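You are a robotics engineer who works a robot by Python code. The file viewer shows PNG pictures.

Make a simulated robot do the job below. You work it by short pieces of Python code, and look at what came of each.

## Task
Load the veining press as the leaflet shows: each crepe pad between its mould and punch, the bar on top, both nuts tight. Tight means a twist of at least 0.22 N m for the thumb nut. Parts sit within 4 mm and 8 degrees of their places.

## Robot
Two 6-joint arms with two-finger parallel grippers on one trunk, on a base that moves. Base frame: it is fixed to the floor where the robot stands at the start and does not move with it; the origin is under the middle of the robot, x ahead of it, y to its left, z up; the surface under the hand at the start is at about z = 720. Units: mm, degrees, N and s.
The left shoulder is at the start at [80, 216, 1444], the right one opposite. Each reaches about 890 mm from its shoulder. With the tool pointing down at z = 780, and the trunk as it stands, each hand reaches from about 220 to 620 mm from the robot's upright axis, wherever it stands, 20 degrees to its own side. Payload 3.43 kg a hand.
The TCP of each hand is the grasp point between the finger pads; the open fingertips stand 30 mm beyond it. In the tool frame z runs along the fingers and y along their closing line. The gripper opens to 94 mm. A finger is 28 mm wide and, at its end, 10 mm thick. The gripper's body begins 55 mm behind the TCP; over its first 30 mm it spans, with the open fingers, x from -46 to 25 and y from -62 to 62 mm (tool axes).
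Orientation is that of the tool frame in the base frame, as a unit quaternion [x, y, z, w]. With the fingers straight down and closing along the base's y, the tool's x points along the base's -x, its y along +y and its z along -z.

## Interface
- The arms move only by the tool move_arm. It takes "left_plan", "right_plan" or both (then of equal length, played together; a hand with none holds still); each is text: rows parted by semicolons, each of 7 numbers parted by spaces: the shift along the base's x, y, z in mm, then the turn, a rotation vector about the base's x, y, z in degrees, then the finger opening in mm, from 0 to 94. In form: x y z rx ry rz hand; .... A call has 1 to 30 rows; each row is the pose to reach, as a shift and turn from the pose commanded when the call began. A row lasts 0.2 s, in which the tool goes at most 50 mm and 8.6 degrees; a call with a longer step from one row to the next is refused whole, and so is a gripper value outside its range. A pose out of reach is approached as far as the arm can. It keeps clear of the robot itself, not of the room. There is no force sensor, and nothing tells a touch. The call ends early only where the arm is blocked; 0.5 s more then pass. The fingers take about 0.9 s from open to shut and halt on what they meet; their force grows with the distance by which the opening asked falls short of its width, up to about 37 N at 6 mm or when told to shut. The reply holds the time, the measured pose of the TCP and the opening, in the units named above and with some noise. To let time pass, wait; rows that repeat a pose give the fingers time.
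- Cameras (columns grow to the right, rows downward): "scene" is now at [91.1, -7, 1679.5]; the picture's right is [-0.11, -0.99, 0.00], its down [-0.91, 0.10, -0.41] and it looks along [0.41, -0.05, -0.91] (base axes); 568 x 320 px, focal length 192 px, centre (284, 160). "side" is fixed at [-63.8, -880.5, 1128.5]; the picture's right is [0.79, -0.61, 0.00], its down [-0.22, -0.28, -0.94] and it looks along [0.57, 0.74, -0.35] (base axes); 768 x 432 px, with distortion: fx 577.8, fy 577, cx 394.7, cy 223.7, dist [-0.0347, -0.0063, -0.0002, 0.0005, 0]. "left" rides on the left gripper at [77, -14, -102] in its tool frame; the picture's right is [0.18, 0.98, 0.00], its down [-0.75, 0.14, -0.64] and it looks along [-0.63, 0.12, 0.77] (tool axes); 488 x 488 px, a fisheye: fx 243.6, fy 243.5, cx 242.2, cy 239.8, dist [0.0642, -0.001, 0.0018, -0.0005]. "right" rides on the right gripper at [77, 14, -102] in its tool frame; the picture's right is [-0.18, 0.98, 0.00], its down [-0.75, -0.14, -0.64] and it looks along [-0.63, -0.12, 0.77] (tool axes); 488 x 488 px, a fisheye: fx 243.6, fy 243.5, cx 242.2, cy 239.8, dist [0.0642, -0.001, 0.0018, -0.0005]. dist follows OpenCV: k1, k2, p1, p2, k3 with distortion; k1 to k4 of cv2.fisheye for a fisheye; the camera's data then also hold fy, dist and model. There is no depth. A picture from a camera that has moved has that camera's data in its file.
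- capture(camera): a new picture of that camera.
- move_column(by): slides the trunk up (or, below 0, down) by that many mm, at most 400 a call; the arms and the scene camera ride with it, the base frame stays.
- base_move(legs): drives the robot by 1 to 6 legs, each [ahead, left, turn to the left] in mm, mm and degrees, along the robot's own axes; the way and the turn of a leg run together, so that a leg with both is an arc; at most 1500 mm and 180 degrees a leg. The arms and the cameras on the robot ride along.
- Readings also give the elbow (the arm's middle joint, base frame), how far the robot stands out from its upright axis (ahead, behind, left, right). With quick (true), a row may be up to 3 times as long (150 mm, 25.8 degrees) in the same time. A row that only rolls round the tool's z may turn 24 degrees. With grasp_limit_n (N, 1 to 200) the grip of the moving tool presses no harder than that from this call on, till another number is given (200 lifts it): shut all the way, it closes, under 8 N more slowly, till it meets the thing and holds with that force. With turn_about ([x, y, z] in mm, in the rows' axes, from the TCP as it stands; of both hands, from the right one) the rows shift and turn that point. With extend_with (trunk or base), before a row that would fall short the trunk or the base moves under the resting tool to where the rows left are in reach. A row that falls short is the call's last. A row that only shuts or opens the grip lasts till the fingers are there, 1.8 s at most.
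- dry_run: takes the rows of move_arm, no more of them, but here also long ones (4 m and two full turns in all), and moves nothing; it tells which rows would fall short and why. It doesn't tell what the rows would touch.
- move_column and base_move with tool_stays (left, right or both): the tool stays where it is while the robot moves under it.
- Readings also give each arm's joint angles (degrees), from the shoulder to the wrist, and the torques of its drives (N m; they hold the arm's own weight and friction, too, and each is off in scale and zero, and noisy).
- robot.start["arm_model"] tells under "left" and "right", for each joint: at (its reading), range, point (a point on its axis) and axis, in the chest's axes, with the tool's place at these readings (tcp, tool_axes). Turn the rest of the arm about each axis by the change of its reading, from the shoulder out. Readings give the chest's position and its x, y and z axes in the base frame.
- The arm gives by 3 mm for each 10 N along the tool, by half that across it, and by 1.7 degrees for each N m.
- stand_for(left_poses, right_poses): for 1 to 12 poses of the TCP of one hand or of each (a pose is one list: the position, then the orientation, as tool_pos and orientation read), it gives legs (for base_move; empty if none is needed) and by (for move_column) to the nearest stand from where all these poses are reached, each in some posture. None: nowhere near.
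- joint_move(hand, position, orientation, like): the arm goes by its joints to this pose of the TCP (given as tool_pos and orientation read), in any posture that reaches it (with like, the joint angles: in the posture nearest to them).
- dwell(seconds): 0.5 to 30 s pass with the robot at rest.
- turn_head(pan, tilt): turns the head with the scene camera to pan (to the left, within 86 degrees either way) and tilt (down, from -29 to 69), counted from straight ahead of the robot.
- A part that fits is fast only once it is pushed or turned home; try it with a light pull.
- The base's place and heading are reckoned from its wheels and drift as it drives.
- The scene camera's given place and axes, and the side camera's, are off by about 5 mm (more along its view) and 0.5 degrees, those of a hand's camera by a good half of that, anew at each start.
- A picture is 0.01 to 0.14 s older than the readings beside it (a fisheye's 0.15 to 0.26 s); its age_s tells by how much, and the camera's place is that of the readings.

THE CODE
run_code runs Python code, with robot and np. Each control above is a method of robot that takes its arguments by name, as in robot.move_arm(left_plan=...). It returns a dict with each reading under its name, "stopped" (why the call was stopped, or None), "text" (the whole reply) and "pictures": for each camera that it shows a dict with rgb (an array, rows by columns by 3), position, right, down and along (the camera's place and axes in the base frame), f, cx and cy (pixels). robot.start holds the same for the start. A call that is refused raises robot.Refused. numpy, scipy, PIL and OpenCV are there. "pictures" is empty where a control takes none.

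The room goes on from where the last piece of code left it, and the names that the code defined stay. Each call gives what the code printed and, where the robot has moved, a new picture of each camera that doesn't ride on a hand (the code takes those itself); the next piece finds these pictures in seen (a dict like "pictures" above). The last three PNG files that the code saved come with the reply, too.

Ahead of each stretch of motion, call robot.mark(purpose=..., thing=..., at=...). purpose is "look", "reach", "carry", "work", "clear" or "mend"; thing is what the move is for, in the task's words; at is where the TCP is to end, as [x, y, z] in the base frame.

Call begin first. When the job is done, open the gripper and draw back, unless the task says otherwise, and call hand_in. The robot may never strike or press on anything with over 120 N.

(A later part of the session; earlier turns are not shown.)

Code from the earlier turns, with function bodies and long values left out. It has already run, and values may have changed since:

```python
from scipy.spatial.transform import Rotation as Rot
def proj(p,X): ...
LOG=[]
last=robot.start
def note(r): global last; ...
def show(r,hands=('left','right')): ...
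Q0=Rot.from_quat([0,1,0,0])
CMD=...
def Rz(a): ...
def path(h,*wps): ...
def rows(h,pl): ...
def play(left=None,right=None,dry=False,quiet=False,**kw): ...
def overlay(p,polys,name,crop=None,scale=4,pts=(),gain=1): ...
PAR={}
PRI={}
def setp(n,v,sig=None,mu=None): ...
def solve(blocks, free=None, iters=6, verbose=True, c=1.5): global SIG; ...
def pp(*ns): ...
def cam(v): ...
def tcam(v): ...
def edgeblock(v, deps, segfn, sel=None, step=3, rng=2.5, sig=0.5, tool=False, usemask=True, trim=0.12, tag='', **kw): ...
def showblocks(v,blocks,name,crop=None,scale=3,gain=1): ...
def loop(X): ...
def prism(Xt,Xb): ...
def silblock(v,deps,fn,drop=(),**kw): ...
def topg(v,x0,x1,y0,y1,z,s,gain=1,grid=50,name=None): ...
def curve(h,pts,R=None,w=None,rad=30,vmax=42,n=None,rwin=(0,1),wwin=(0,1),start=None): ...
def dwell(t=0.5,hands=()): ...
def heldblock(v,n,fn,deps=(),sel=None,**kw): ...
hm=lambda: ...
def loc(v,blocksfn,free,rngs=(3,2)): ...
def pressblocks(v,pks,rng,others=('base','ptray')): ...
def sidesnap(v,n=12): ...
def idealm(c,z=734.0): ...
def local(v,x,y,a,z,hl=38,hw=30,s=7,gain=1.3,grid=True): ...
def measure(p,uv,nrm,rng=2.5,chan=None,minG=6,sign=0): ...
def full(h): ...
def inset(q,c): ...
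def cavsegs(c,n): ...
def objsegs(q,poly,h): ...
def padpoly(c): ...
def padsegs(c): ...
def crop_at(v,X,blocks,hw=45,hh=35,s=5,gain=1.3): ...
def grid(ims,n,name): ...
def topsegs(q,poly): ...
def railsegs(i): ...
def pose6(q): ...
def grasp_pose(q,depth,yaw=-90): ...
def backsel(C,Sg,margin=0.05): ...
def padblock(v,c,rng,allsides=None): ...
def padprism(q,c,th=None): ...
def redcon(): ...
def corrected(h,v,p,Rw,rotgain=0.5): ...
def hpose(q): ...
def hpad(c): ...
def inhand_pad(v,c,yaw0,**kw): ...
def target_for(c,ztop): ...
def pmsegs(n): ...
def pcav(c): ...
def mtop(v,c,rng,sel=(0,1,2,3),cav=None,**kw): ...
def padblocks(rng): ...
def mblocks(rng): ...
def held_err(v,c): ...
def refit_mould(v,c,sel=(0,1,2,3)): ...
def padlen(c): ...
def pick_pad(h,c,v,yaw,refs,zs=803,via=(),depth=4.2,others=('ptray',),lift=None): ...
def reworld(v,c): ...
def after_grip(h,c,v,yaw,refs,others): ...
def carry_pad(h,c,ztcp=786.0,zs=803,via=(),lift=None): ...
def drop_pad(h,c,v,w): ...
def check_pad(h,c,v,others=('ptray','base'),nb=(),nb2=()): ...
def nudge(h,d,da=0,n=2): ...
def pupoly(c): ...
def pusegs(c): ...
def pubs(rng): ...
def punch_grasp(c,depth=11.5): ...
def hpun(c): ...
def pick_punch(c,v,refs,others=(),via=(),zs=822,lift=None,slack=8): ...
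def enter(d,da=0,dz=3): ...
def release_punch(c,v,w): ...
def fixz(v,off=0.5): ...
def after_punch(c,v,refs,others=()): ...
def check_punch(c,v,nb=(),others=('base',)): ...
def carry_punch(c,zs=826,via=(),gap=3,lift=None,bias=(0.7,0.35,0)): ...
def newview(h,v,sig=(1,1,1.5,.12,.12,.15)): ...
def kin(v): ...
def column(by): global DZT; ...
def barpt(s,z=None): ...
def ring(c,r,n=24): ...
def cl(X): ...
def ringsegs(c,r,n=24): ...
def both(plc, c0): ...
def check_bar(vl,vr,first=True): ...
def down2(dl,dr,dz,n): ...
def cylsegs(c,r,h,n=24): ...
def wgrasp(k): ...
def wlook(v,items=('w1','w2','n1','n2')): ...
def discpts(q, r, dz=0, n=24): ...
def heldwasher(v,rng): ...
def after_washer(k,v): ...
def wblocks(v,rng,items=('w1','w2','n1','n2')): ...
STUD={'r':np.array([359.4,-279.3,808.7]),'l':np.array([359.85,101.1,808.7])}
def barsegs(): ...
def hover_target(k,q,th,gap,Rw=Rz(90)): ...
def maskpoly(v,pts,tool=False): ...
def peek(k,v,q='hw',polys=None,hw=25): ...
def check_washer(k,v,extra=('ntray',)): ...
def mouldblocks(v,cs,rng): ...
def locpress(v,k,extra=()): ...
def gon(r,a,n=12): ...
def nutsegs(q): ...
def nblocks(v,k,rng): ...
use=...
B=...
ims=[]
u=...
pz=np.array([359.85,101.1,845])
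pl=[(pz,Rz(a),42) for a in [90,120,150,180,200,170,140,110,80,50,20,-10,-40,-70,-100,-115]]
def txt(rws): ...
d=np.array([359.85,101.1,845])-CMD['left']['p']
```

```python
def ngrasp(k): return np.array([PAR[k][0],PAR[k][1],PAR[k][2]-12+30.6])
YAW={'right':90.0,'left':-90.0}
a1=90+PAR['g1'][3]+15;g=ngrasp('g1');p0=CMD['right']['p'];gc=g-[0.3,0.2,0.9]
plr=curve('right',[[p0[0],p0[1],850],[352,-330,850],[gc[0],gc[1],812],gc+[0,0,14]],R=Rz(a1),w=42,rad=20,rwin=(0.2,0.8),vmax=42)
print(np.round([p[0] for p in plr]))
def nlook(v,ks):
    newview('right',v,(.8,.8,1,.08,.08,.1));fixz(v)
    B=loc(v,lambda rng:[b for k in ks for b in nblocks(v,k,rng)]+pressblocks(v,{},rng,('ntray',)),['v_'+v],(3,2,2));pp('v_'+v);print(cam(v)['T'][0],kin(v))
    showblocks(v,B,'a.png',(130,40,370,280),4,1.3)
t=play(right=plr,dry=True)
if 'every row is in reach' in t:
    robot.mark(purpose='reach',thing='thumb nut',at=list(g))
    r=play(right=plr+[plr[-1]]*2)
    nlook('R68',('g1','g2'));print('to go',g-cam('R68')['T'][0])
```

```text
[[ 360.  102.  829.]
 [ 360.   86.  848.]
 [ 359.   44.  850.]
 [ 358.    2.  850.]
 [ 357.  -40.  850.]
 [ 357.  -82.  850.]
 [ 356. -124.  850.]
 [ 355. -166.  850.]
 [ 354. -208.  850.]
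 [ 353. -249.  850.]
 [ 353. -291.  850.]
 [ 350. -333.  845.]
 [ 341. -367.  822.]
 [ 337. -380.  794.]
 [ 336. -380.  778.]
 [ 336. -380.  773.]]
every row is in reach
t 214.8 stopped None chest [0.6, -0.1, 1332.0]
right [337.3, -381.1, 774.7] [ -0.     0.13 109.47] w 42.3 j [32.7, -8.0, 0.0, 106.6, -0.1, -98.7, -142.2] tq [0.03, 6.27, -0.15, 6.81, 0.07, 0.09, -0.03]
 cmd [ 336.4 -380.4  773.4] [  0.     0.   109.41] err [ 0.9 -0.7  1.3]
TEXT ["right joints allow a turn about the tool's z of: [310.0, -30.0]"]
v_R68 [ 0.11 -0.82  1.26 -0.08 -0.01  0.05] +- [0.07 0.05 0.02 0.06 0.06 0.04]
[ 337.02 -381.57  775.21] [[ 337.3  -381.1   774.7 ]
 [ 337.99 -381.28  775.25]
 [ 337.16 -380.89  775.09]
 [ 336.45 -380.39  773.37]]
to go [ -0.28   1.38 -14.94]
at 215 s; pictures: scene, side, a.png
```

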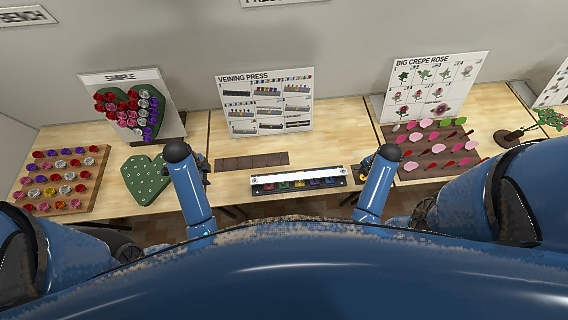

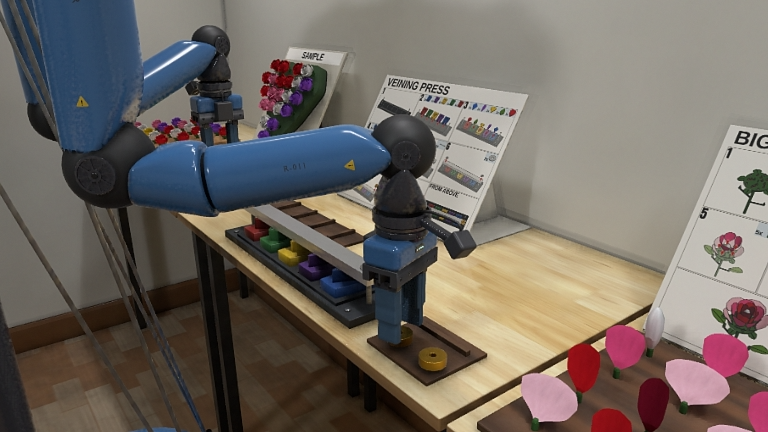

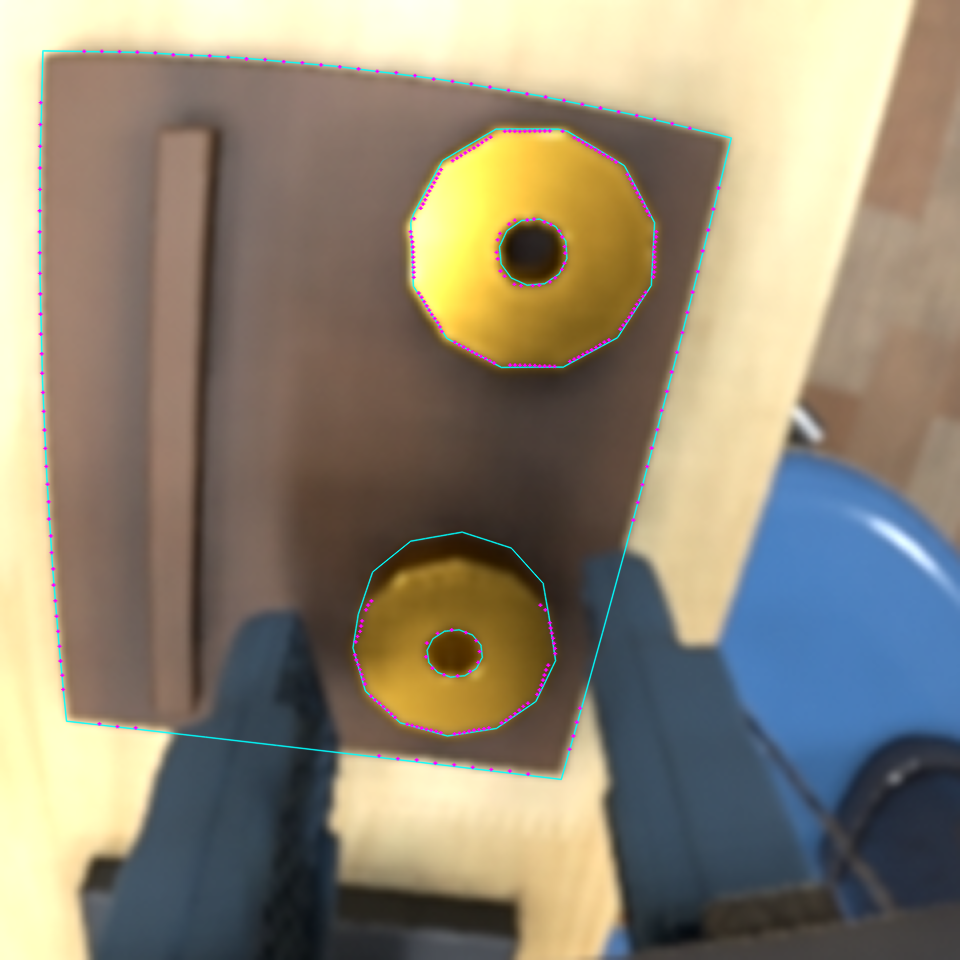

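```python
r=play(right=path('right',dict(p=CMD['right']['p']+[-0.2,0.6,-14.4],n=4),dict(w=38,n=1)))
nlook('R69',('g1','g2'));d=g-cam('R69')['T'][0];print('to go',d)
```

```text
t 216.4 stopped None chest [0.6, -0.2, 1332.0]
right [337.2, -377.6, 760.6] [  0.13   0.27 109.47] w 39.4 j [32.4, -8.2, 0.0, 104.0, -0.1, -96.0, -141.9] tq [-0.02, 6.79, -0.2, 6.82, 0.05, 0.02, -0.02]
 cmd [ 336.2 -379.8  759. ] [  0.     0.   109.41] err [1.  2.2 1.6]
TEXT ["right joints allow a turn about the tool's z of: [310.0, -30.0]"]
v_R69 [ 0.22 -0.58  1.02  0.05  0.22  0.17] +- [0.06 0.03 0.02 0.06 0.06 0.04]
[ 336.91 -379.5   760.37] [[ 337.2  -377.6   760.6 ]
 [ 337.41 -380.96  760.28]
 [ 336.78 -378.75  759.52]
 [ 336.25 -379.79  758.97]]
to go [-0.16 -0.69 -0.1 ]
at 216 s; pictures: scene, side, a.png
```

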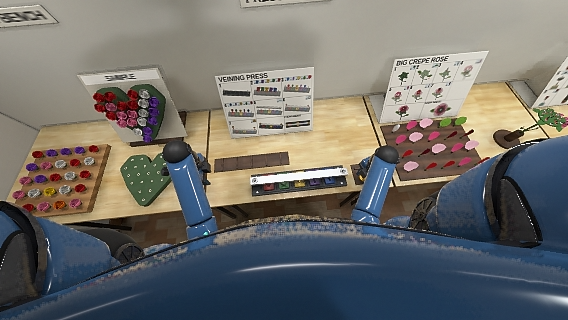

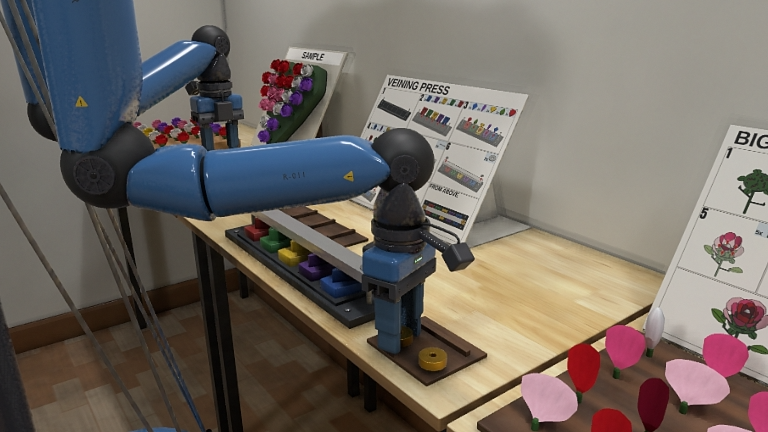

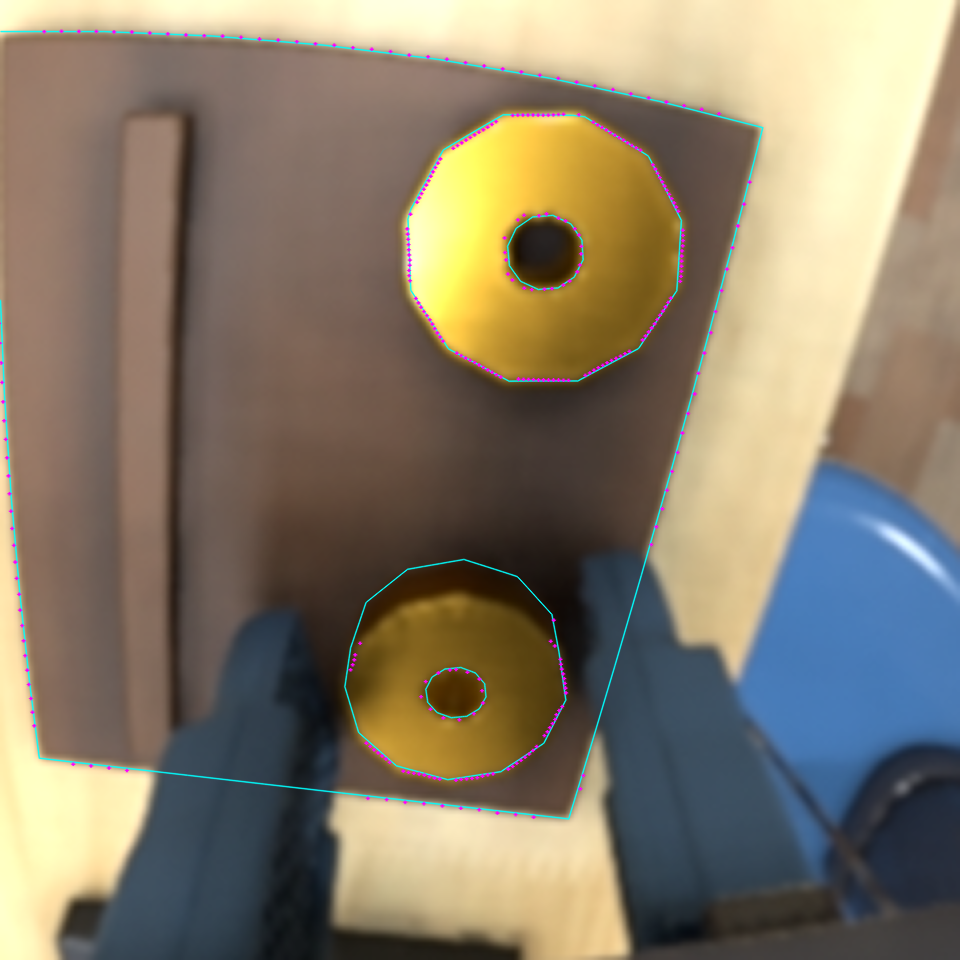

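```python
c=CMD['right'];r=play(right=[(c['p']+[0,-0.6,0],c['R'],0)]*3,grasp_limit_n=12)
def hnut(q):
    g=gon(PAR['gd'][0],q[5]);Rr=Rot.from_rotvec([q[3],q[4],0],degrees=True)
    return prism(Rr.apply(np.c_[g,np.zeros(12)])+q[:3],Rr.apply(np.c_[g,np.full(12,PAR['gd'][2])])+q[:3])
def heldnut(v,rng,n='hn'):
    return [heldblock(v,n,lambda:hnut(PAR[n]),rng=rng,step=1.5,minG=5,chan=(1,.5,-1.5),trim=.1),
            edgeblock(v,[n],lambda:loop(discpts(PAR[n],PAR['gd'][1],0,12)),tool=True,rng=min(rng,1.5),step=1.5,minG=4,usemask=False)]
def after_nut(k,v,others):
    newview('right',v,(.8,.8,1,.08,.08,.1));fixz(v)
    B=loc(v,lambda rng:[b for o in others for b in nblocks(v,o,rng)]+pressblocks(v,{},rng,('ntray',)),['v_'+v],(3,2,2))
    pos,Rt=cam(v)['T'];x=Rt.inv().apply(PAR[k][:3]-pos);print('tcp',pos,'expected',x)
    setp('hn',[x[0],0,x[2],0,0,15],[2,.5,.05,.1,.3,2])
    B=loc(v,lambda rng:heldnut(v,rng),['hn'],(3,2,1.5));pp('hn')
    u=np.round(proj(tcam(v),PAR['hn'][:3])).astype(int)
    showblocks(v,B,'a.png',(u[0]-45,u[1]-50,u[0]+45,u[1]+40),9,1.5)
after_nut('g1','R70',['g2'])
```

```text
t 217.8 stopped None chest [0.6, -0.1, 1332.0]
right [337.4, -377.6, 760.9] [  0.13   0.27 109.47] w 32.5 j [32.3, -8.1, 0.0, 104.0, -0.2, -96.0, -141.8] tq [-0.01, 6.92, -0.25, 7.05, 0.07, 0.04, -0.05]
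 cmd [ 336.2 -380.4  759. ] [  0.     0.   109.41] err [1.2 2.8 1.9]
TEXT ["right joints allow a turn about the tool's z of: [310.0, -30.0]"]
tcp [ 337.16 -379.6   760.68] expected [ 0.46  0.46 19.01]
hn [ 0.34 -0.02 19.    0.01 -0.32 14.26] +- [0.07 0.07 0.05 0.1  0.27 1.26]
at 218 s; pictures: scene, side, a.png
```

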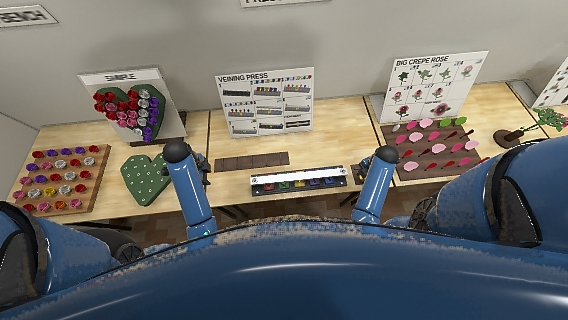

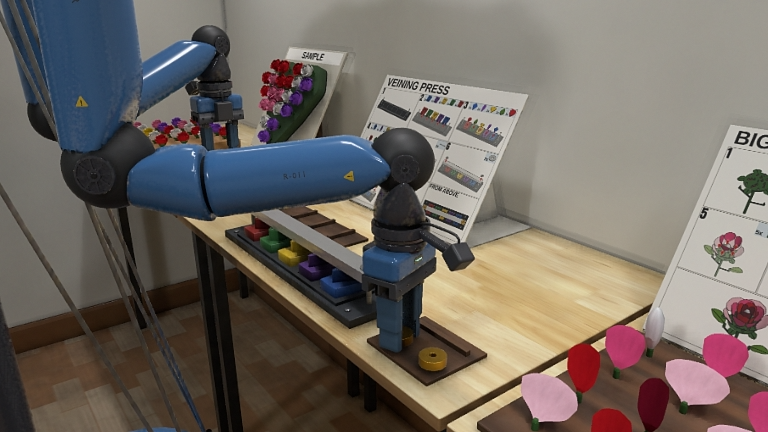

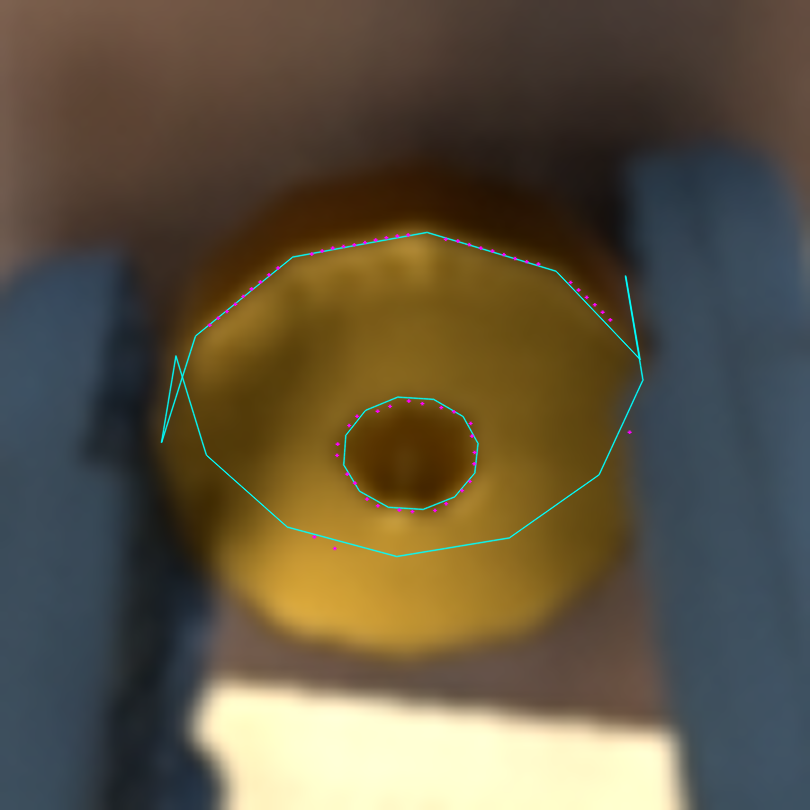

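```python
def heldnut(v,rng,n='hn'):
    return [heldblock(v,n,lambda:hnut(PAR[n]),sel=range(12),rng=rng,step=1.5,minG=5,chan=(1,.5,-1.5),trim=.1),
            edgeblock(v,[n],lambda:loop(discpts(PAR[n],PAR['gd'][1],0,12)),tool=True,rng=min(rng,1.5),step=1.5,minG=4,usemask=False)]
B=loc('R70',lambda rng:heldnut('R70',rng),['hn'],(2,1.5));pp('hn')
NH=16.4;Y1=205
t=hover_target('l',PAR['hn'],NH,2.5,Rz(Y1));print(t)
p0=CMD['right']['p'];tc=t-[-0.2,0.2,0.8]
pl=curve('right',[[p0[0],p0[1],815],[372,-335,858],[380,-100,858],[tc[0],tc[1],858],tc+[0,0,1]],R=Rz(Y1),rad=22,vmax=38,rwin=(0.22,0.93))+[(tc,Rz(Y1),0)]
print(np.round([[*p[0],p[1].as_rotvec(degrees=True)[2]] for p in pl]))
tx=play(right=pl,dry=True)
def check_nut(k,v,extra):
    newview('right',v,(.8,.8,1,.08,.08,.1));fixz(v);sidesnap('D'+v)
    old=PAR['hn'].copy();PRI['hn']=(old.copy(),np.array([1,.5,.01,.1,.3,1]));Bh=loc(v,lambda rng:heldnut(v,rng),['hn'],(2,1.5));print('hn',PAR['hn'],'was',old);PAR['hn'][:]=old
    maskpoly(v,np.r_[discpts(PAR['hn'],18.5),discpts(PAR['hn'],18.5,13)],True)
    B=locpress(v,k,extra);pp('v_'+v);pos,Rt=cam(v)['T'];w=pos+Rt.apply(PAR['hn'][:3]+[0,0,NH]);print('tcp',pos,'kin',kin(v)[:3].mean(0),'cmd',CMD['right']['p'],'stud-nut',STUD[k]-w)
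    showblocks(v,B+Bh,'b.png',(60,0,440,300),3,1.1)
    u=np.round(proj(cam(v),w)).astype(int);us=np.round(proj(cam('D'+v),w)).astype(int)
    st=[cl(ring(STUD[k],3.05)),cl(ring(np.r_[STUD[k][:2],790.2],4)),cl(ring(np.r_[STUD[k][:2],790.2],12))];wa=[cl(pos+Rt.apply(discpts(PAR['hn'],16.5,dz))) for dz in (0,11.3)]
    grid([overlay(cam(v),st+wa,None,(u[0]-40,u[1]-45,u[0]+40,u[1]+35),6,gain=1.3),overlay(cam('D'+v),[],None,(us[0]-20,us[1]-20,us[0]+20,us[1]+20),12,gain=1.3),overlay(cam('D'+v),st+wa,None,(us[0]-20,us[1]-20,us[0]+20,us[1]+20),12,gain=1.3)],3,'a.png')
    return STUD[k]-w
if 'every row is in reach' in tx:
    robot.mark(purpose='carry',thing='thumb nut',at=list(t-[0,0,5]))
    r=play(right=pl,quiet=True);dwell(0.5,['right']);YAW['right']=Y1
    d=check_nut('l','R71',('ptray',))
```

```text
hn [ 0.29 -0.02 19.    0.02 -0.5  13.73] +- [0.06 0.07 0.05 0.1  0.22 1.09]
[359.59 100.95 846.6 ]
[[ 336. -380.  767.  109.]
 [ 336. -380.  788.  109.]
 [ 342. -373.  819.  109.]
 [ 357. -354.  840.  109.]
 [ 370. -328.  855.  110.]
 [ 373. -295.  858.  118.]
 [ 374. -262.  858.  126.]
 [ 376. -230.  858.  134.]
 [ 377. -197.  858.  142.]
 [ 378. -164.  858.  150.]
 [ 379. -131.  858.  157.]
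 [ 379.  -98.  858.  165.]
 [ 376.  -65.  858.  173.]
 [ 373.  -32.  858. -179.]
 [ 370.    0.  858. -171.]
 [ 367.   33.  858. -163.]
 [ 363.   66.  858. -156.]
 [ 361.   91.  857. -155.]
 [ 360.  101.  850. -155.]
 [ 360.  101.  847. -155.]
 [ 360.  101.  846. -155.]]
every row is in reach
TEXT ["right joints allow a turn about the tool's z of: [320.0, -10.0]"]
t 222.8 stopped None chest [0.7, 0.0, 1332.0]
right [359.7, 101.3, 847.1] [   0.      0.32 -155.04] w 32.5 j [-48.6, 11.7, 0.0, 96.9, 0.1, -108.4, -156.2] tq [0.12, 12.65, -0.21, 7.12, 0.06, 0.03, -0.04]
hn [-0.16 -0.03 19.    0.02 -1.56 13.4 ] was [ 0.29 -0.02 19.    0.02 -0.5  13.73]
v_R71 [ 0.66  0.66  1.1   0.11  0.09 -0.05] +- [0.15 0.18 0.02 0.06 0.06 0.03]
tcp [360.52 101.93 847.36] kin [360.26 101.62 847.12] cmd [359.79 100.75 845.8 ] stud-nut [-0.86 -1.16 -3.26]
at 223 s; pictures: scene, side, b.png, a.png
```

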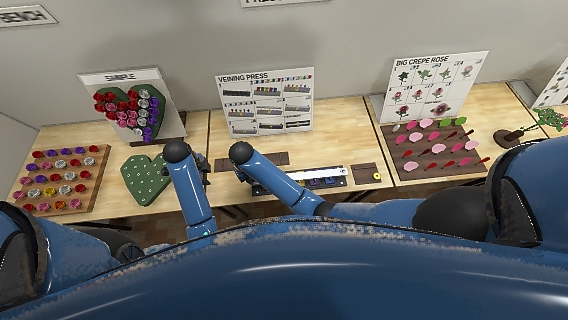

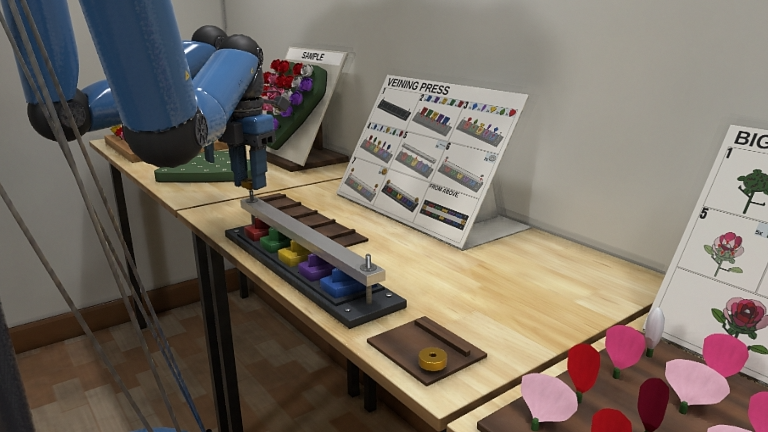

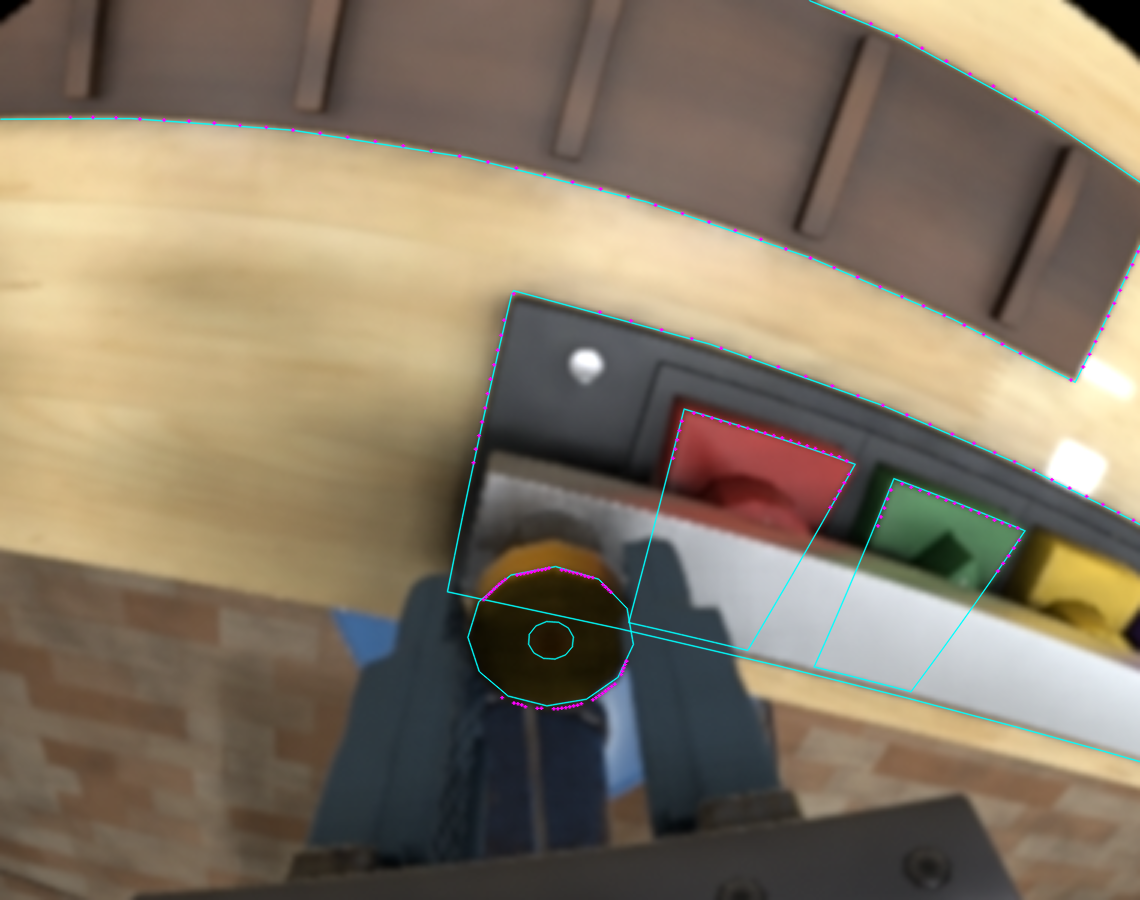

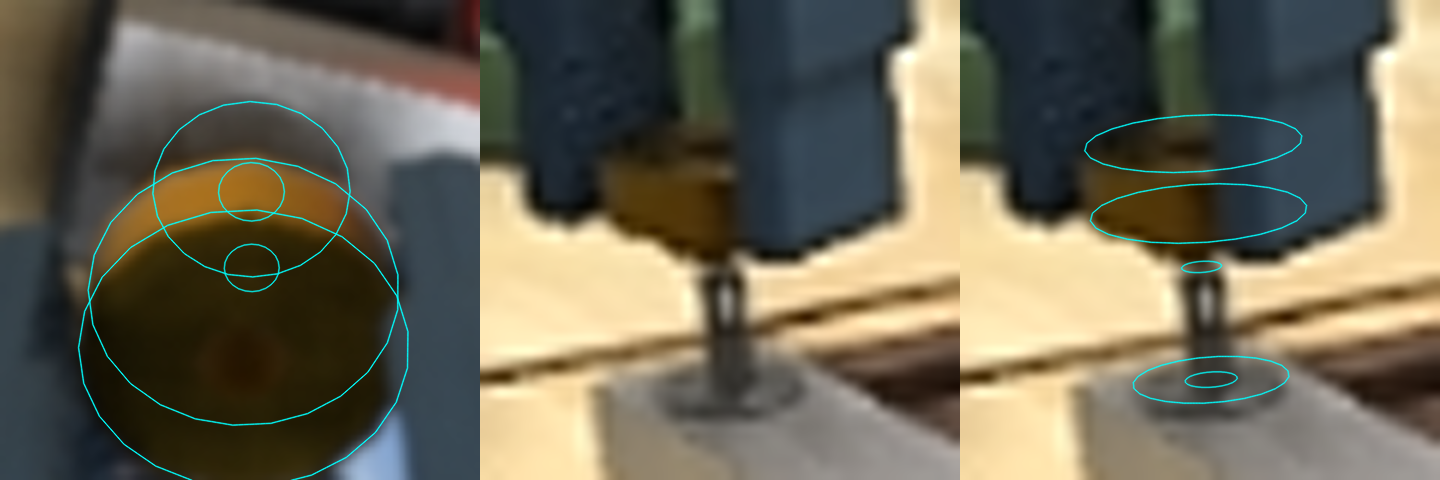

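```python
def tq(h='right',n=4):
    for l in LOG[-n:]: print(l['time'],np.round(l[h+'_tool_pos'],1),l[h+'_grip_width'],l[h+'_joint torques'])
r=enter([-0.7,-1.1,-3.26],dz=2.5);tq()
def npeek(k,v,n='hn'):
    h='right' if v[0]=='R' else 'left'
    newview(h,v,(.8,.8,1,.08,.08,.1));fixz(v);sidesnap('D'+v);pos,Rt=cam(v)['T'];w=pos+Rt.apply(PAR[n][:3])
    u=np.round(proj(cam(v),w)).astype(int);us=np.round(proj(cam('D'+v),STUD[k])).astype(int)
    wa=[cl(pos+Rt.apply(discpts(PAR[n],16.5,dz))) for dz in (0,11.3)]+[cl(pos+Rt.apply(discpts(PAR[n],4.5)))]
    grid([overlay(cam(v),wa,None,(u[0]-40,u[1]-45,u[0]+40,u[1]+35),6,gain=1.6),overlay(cam('D'+v),[],None,(us[0]-20,us[1]-20,us[0]+20,us[1]+20),12,gain=1.3),overlay(cam('D'+v),wa[:2],None,(us[0]-20,us[1]-20,us[0]+20,us[1]+20),12,gain=1.3)],3,'a.png');print('tcp',pos,'kin',kin(v)[:3].mean(0),'cmd',CMD[h]['p'])
npeek('l','R72')
```

```text
t 224.1 stopped None chest [0.6, -0.1, 1332.0]
right [360.0, 101.0, 841.9] [   0.      0.32 -155.04] w 32.5 j [-48.6, 11.4, 0.0, 96.4, 0.1, -107.6, -156.3] tq [0.01, 12.63, -0.24, 6.73, 0.1, 0.1, -0.04]
 cmd [359.1  99.7 840. ] [  -0.   -0. -155.] err [0.9 1.3 1.9]
TEXT ["right joints allow a turn about the tool's z of: [320.0, -10.0]"]
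217.8 [ 337.4 -377.6  760.9] 32.5 [-0.01, 6.92, -0.25, 7.05, 0.07, 0.04, -0.05]
222.3 [359.7 101.3 847.1] 32.5 [-0.05, 12.41, -0.2, 7.11, 0.11, 0.1, -0.02]
222.8 [359.7 101.3 847.1] 32.5 [0.12, 12.65, -0.21, 7.12, 0.06, 0.03, -0.04]
224.1 [360.  101.  841.9] 32.5 [0.01, 12.63, -0.24, 6.73, 0.1, 0.1, -0.04]
tcp [359.46 100.49 841.66] kin [359.42 100.9  841.44] cmd [359.09  99.65 840.04]
at 224 s; pictures: scene, side, a.png
```

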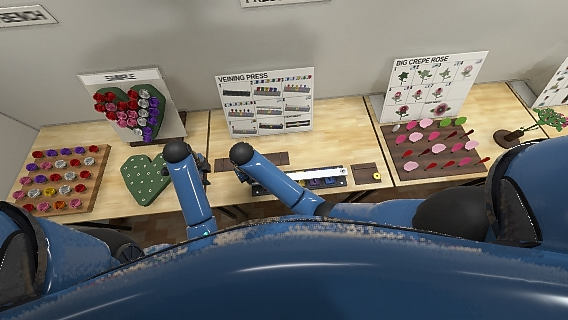

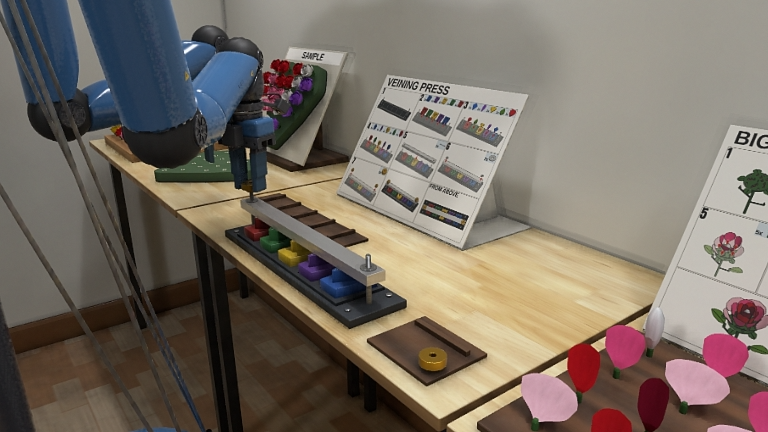

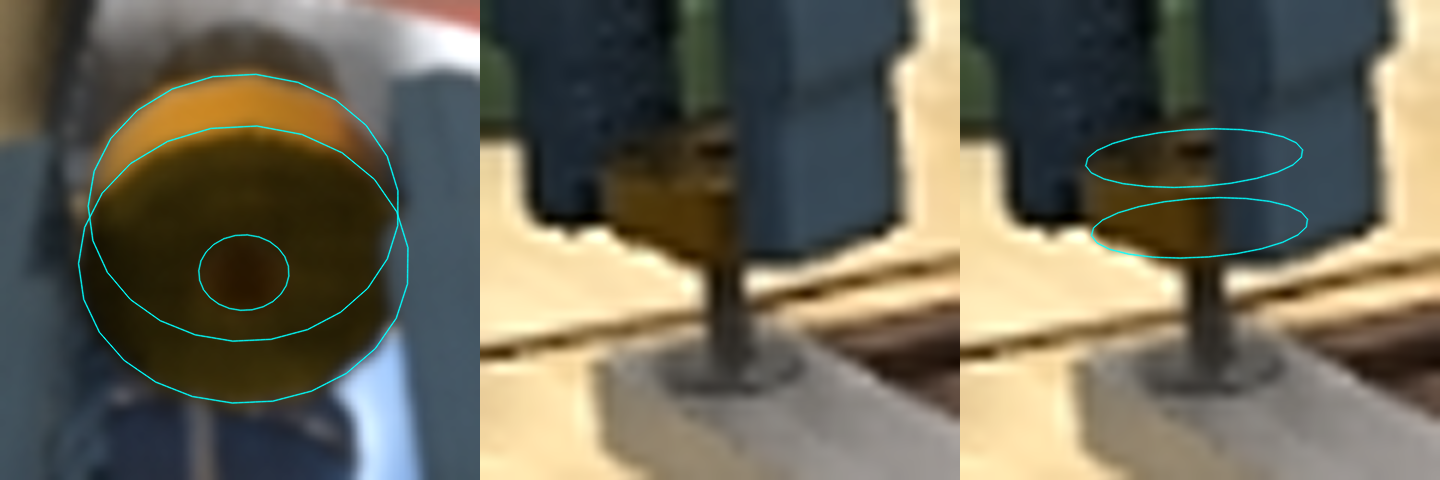

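```python
def lower_till(h,step,nmax,base,thr=1.0):
    for i in range(nmax):
        r=play(**{h:path(h,dict(p=CMD[h]['p']+[0,0,-step],n=2,ease=False))},quiet=True)
        T=r[h+'_joint torques'];ld=(base[0]-T[1])+(base[1]-T[3]);print(r['time'],np.round(r[h+'_tool_pos'],1),'cmd',np.round(CMD[h]['p'][2],1),T,'load',round(ld,2))
        if ld>thr*1.5: break
def play(left=None,right=None,dry=False,quiet=False,**kw):
    a={}
    if left and right:
        n=max(len(left),len(right));left=left+[left[-1]]*(n-len(left));right=right+[right[-1]]*(n-len(right))
    if left:a['left_plan']=rows('left',left)
    if right:a['right_plan']=rows('right',right)
    if dry:
        t=robot.dry_run(**a)['text'];print(t);return t
    r=note(robot.move_arm(**a,**kw))
    for h,pl in (('left',left),('right',right)):
        if pl: CMD[h]=dict(p=pl[-1][0].copy(),R=pl[-1][1],w=pl[-1][2])
    LOG[-1]['cmd']={h:dict(CMD[h]) for h in CMD}
    if not quiet:
        hs=[h for h,pl in (('left',left),('right',right)) if pl]
        show(r,hs)
        for h in hs: print(' cmd',np.round(CMD[h]['p'],1),np.round(CMD[h]['R'].as_rotvec(degrees=True),2),'err',np.round(r[h+'_tool_pos']-CMD[h]['p'],1))
    extra=[x for x in r['text'].split('\n') if x.split(':')[0] not in robot.start and 'joints allow' not in x]
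    if extra: print('TEXT',extra)
    if r['stopped']: print('STOPPED',r['stopped'])
    return r
lower_till('right',2.0,3,(12.5,6.95))
npeek('l','R73')
```

```text
224.7 [359.8 101.9 839.8] cmd 838.0 [0.12, 12.59, -0.23, 7.0, 0.13, 0.12, -0.05] load -0.14
225.3 [359.1 101.  838. ] cmd 836.0 [-0.72, 12.58, -0.22, 7.32, 0.22, 0.09, -0.01] load -0.45
226.1 [357.9 100.3 833.6] cmd 834.0 [-0.5, 11.8, -0.36, 6.92, 0.15, -0.12, -0.01] load 0.73
tcp [358.65 100.04 835.08] kin [358.65 100.43 834.72] cmd [359.09  99.65 834.04]
at 226 s; pictures: scene, side, a.png
```

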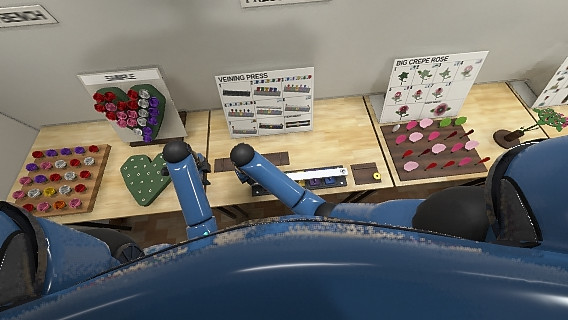

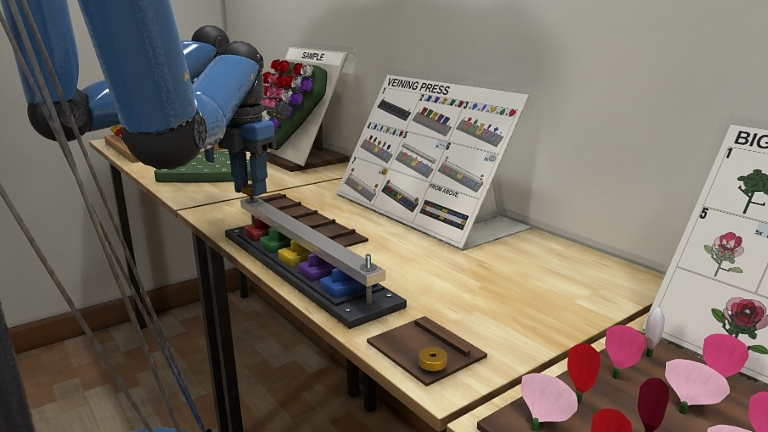

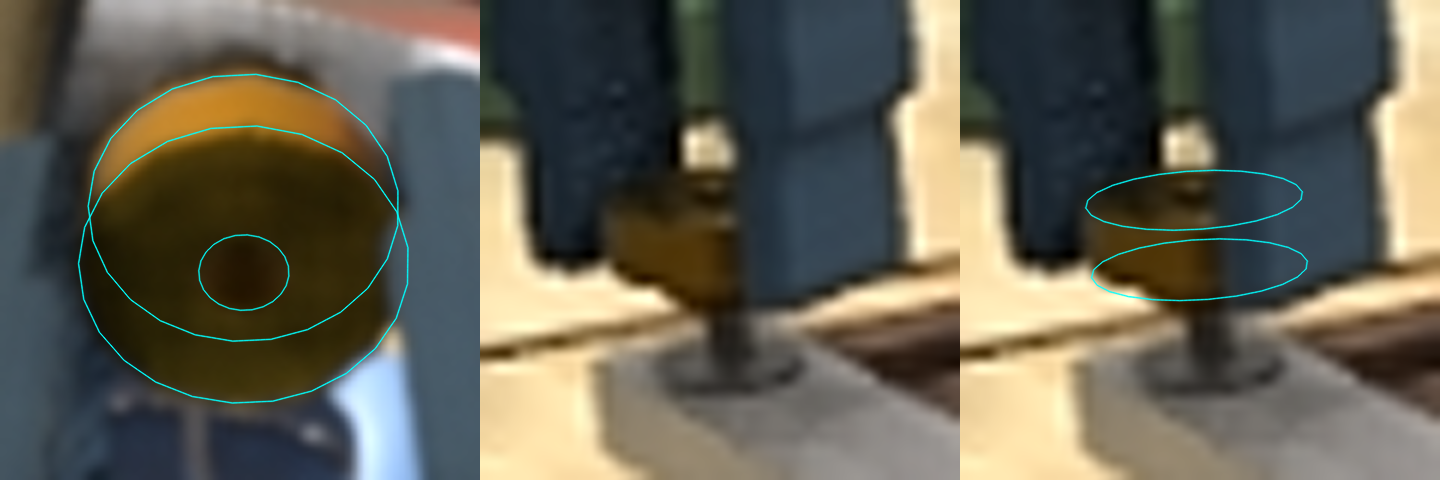

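```python
def lower_till(h,step,nmax,base,thr=1.0,d0=(0,0)):
    for i in range(nmax):
        r=play(**{h:path(h,dict(p=CMD[h]['p']+[*(d0 if i==0 else (0,0)),-step],n=2,ease=False))},quiet=True)
        T=r[h+'_joint torques'];ld=(base[0]-T[1])+(base[1]-T[3]);print(r['time'],np.round(r[h+'_tool_pos'],1),'cmd',np.round(CMD[h]['p'][2],1),T,'load',round(ld,2))
        if ld>thr*1.5: break
lower_till('right',2.0,3,(12.4,6.95),d0=(0.6,0.5))
npeek('l','R74')
```

```text
226.7 [360.3 100.  832.2] cmd 832.0 [0.19, 13.08, -0.2, 7.0, 0.1, 0.07, -0.04] load -0.73
227.3 [359.6 100.5 832.1] cmd 830.0 [0.33, 12.71, -0.3, 6.91, 0.0, 0.14, -0.03] load -0.27
228.0 [359.1 101.3 830.9] cmd 828.0 [-0.6, 12.15, -0.27, 6.44, 0.36, 0.78, -0.04] load 0.76
tcp [359.3  100.52 830.32] kin [359.67 100.35 830.27] cmd [359.69 100.15 828.04]
at 228 s; pictures: scene, side, a.png
```

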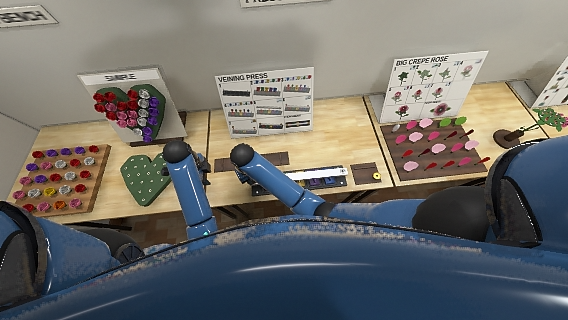

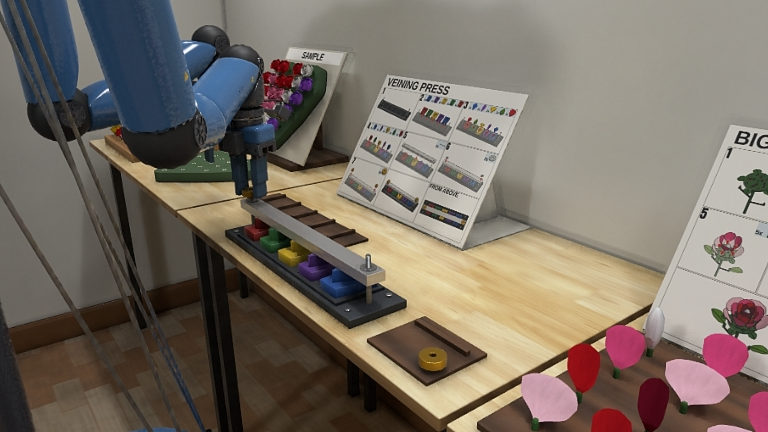

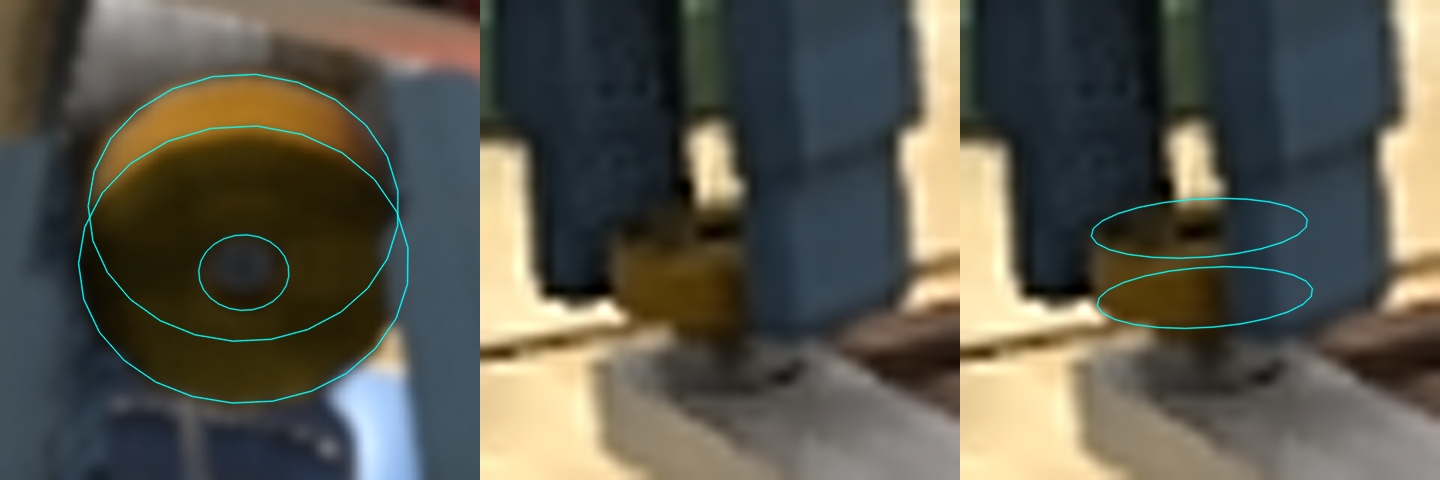

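```python
def rollrows(ang,w,dz=0,a0=0,z0=0,mx=23.5,soft=(0.5,0.5),xy=(0,0)):
    n=max(1,int(np.ceil(abs(ang)/mx+(1-soft[0])+(1-soft[1])-1e-9)))
    wt=np.ones(n);wt[0]=soft[0];wt[-1]=soft[1];u=np.cumsum(wt)/wt.sum()
    return [[xy[0],xy[1],z0+dz*t,0,0,a0+ang*t,w] for t in u]
def raw(quiet=False,**pl):
    kw={k:pl.pop(k) for k in list(pl) if k not in CMD}
    if len(pl)==2:
        n=max(map(len,pl.values()));pl={h:v+[v[-1]]*(n-len(v)) for h,v in pl.items()}
    r=note(robot.move_arm(**{h+'_plan':txt(v) for h,v in pl.items()},**kw))
    for h,v in pl.items():
        e=v[-1];CMD[h]=dict(p=CMD[h]['p']+e[:3],R=Rz(e[5])*CMD[h]['R'],w=e[6]);YAW[h]+=e[5]
        if not quiet: print(r['time'],h,np.round(r[h+'_tool_pos'],1),'cmd',np.round(CMD[h]['p'],1),'yaw cmd',round(YAW[h],1),'yaw',round((Rot.from_quat(r[h+'_orientation'])*Q0.inv()).as_rotvec(degrees=True)[2],1),'w',r[h+'_grip_width'],'j7',r[h+'_joint angles'][6],'tq',r[h+'_joint torques'])
    LOG[-1]['cmd']={h:dict(CMD[h]) for h in CMD}
    extra=[x for x in r['text'].split('\n') if x.split(':')[0] not in robot.start and 'joints allow' not in x]
    if extra: print('TEXT',extra)
    if r['stopped']: print('STOPPED',r['stopped'])
    return r
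robot.mark(purpose='work',thing='thumb nut',at=list(CMD['right']['p']-[0,0,1]))
try:
    r=raw(right=[[0.2,0.3,-0.8,0,0,0,0]]+rollrows(-315,0,dz=-1.0,z0=-0.8,xy=(0.2,0.3)))
except robot.Refused as e:
    print('refused',e)
    r=raw(right=[[0.2,0.3,-1.3,0,0,0,0]]+rollrows(-315,0,z0=-1.3,xy=(0.2,0.3)))
npeek('l','R75')
```

```text
231.6 right [358.8 101.2 828.6] cmd [359.9 100.5 826.2] yaw cmd -110.0 yaw -110.1 w 32.4 j7 158.8 tq [-0.66, 13.01, -0.25, 6.03, 0.47, 0.64, -0.02]
tcp [359.38 100.57 828.57] kin [359.23 100.63 828.52] cmd [359.89 100.45 826.24]
at 232 s; pictures: scene, side, a.png
```

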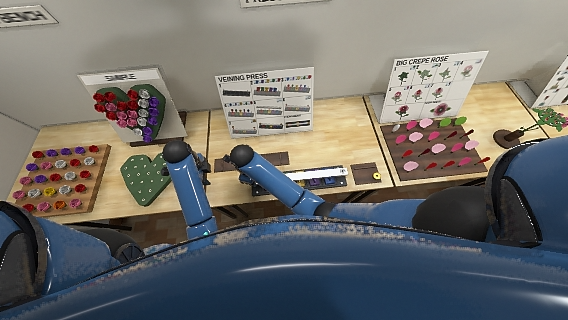

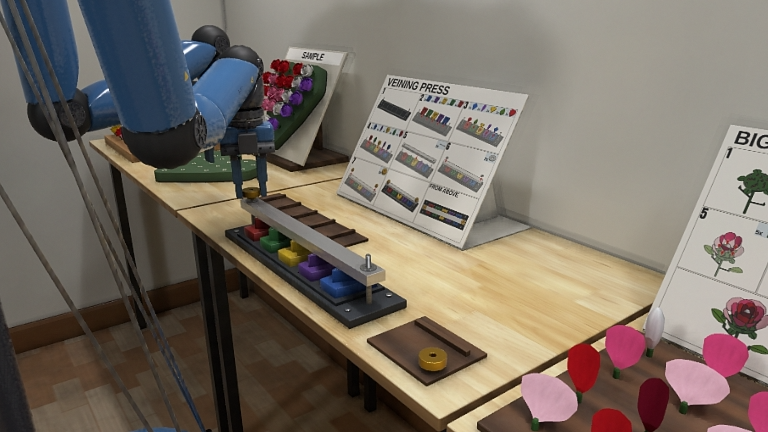

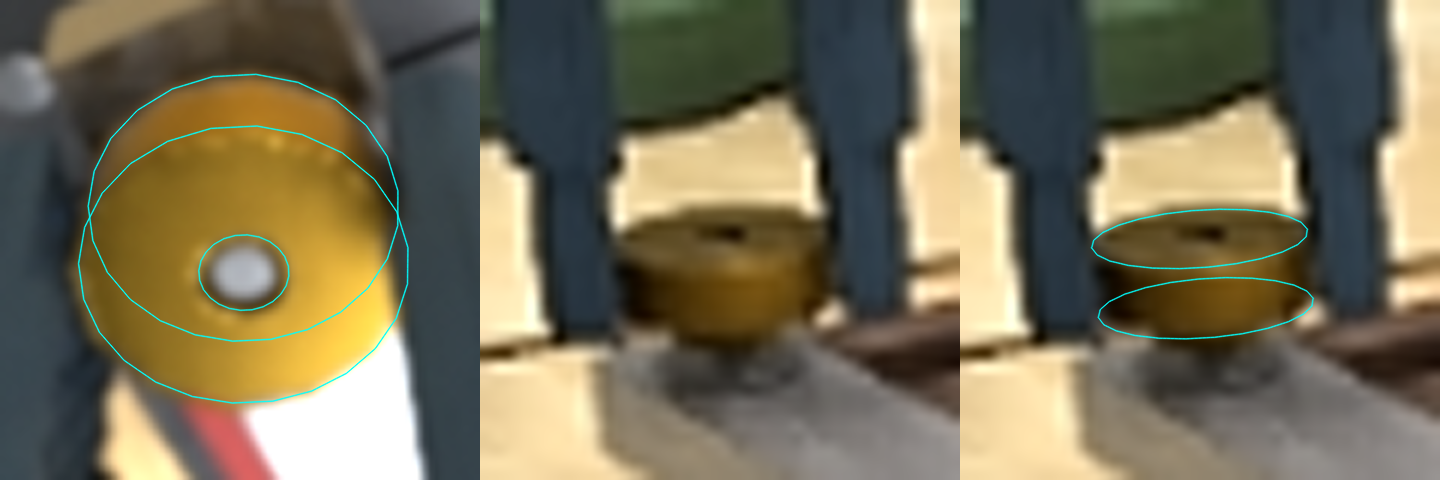

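```python
def yawcurve(h,pts,yaw1,w,rwin=(0,1),wwin=(0,1),**kw):
    pl=curve(h,pts,w=w,wwin=wwin,**kw);n=len(pl);u=np.clip((np.arange(1,n+1)/n-rwin[0])/(rwin[1]-rwin[0]),0,1)
    u=0.6*u+0.4*(3*u**2-2*u**3)
    return [[*(p[0]-CMD[h]['p']),0,0,(yaw1-YAW[h])*t,p[2]] for p,t in zip(pl,u)]
robot.mark(purpose='clear',thing='thumb nut',at=list(CMD['right']['p']+[0,0,25]))
r=raw(right=[[0,0,0.8,0,0,0,42],[0,0,1.2,0,0,0,42]])
npeek('l','R76')
a2=90+PAR['g2'][3]+15;g=ngrasp('g2');p0=CMD['right']['p'];gc=g-[0.4,0.4,1.2]
rw=yawcurve('right',[[p0[0],p0[1],856],[356,-340,852],[gc[0],gc[1],812],gc+[0,0,14]],a2,42,rwin=(0.1,0.85),rad=14,vmax=42)
print(np.round(np.array(rw)[:,:6]+[*p0,0,0,YAW['right']]))
print(robot.dry_run(right_plan=txt(rw))['text'])
```

```text
232.7 right [360.5 101.8 829.4] cmd [359.9 100.5 827.4] yaw cmd -110.0 yaw -110.0 w 42.8 j7 158.5 tq [0.06, 12.86, -0.29, 6.98, 0.1, -0.04, -0.07]
tcp [360.15 101.11 829.06] kin [360.05 101.95 828.84] cmd [359.89 100.45 827.44]
[[ 360.  100.  837.    0.    0. -110.]
 [ 360.   87.  855.    0.    0. -108.]
 [ 359.   47.  856.    0.    0.  -97.]
 [ 359.    6.  855.    0.    0.  -83.]
 [ 359.  -34.  855.    0.    0.  -68.]
 [ 358.  -74.  854.    0.    0.  -51.]
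 [ 358. -115.  854.    0.    0.  -34.]
 [ 358. -155.  854.    0.    0.  -15.]
 [ 357. -195.  853.    0.    0.    3.]
 [ 357. -236.  853.    0.    0.   22.]
 [ 357. -276.  853.    0.    0.   40.]
 [ 356. -316.  852.    0.    0.   57.]
 [ 353. -356.  846.    0.    0.   72.]
 [ 346. -393.  832.    0.    0.   86.]
 [ 339. -430.  818.    0.    0.   97.]
 [ 336. -444.  793.    0.    0.  100.]
 [ 336. -444.  777.    0.    0.  100.]
 [ 336. -444.  773.    0.    0.  100.]]
every row is in reach
at 233 s; pictures: scene, side, a.png
```

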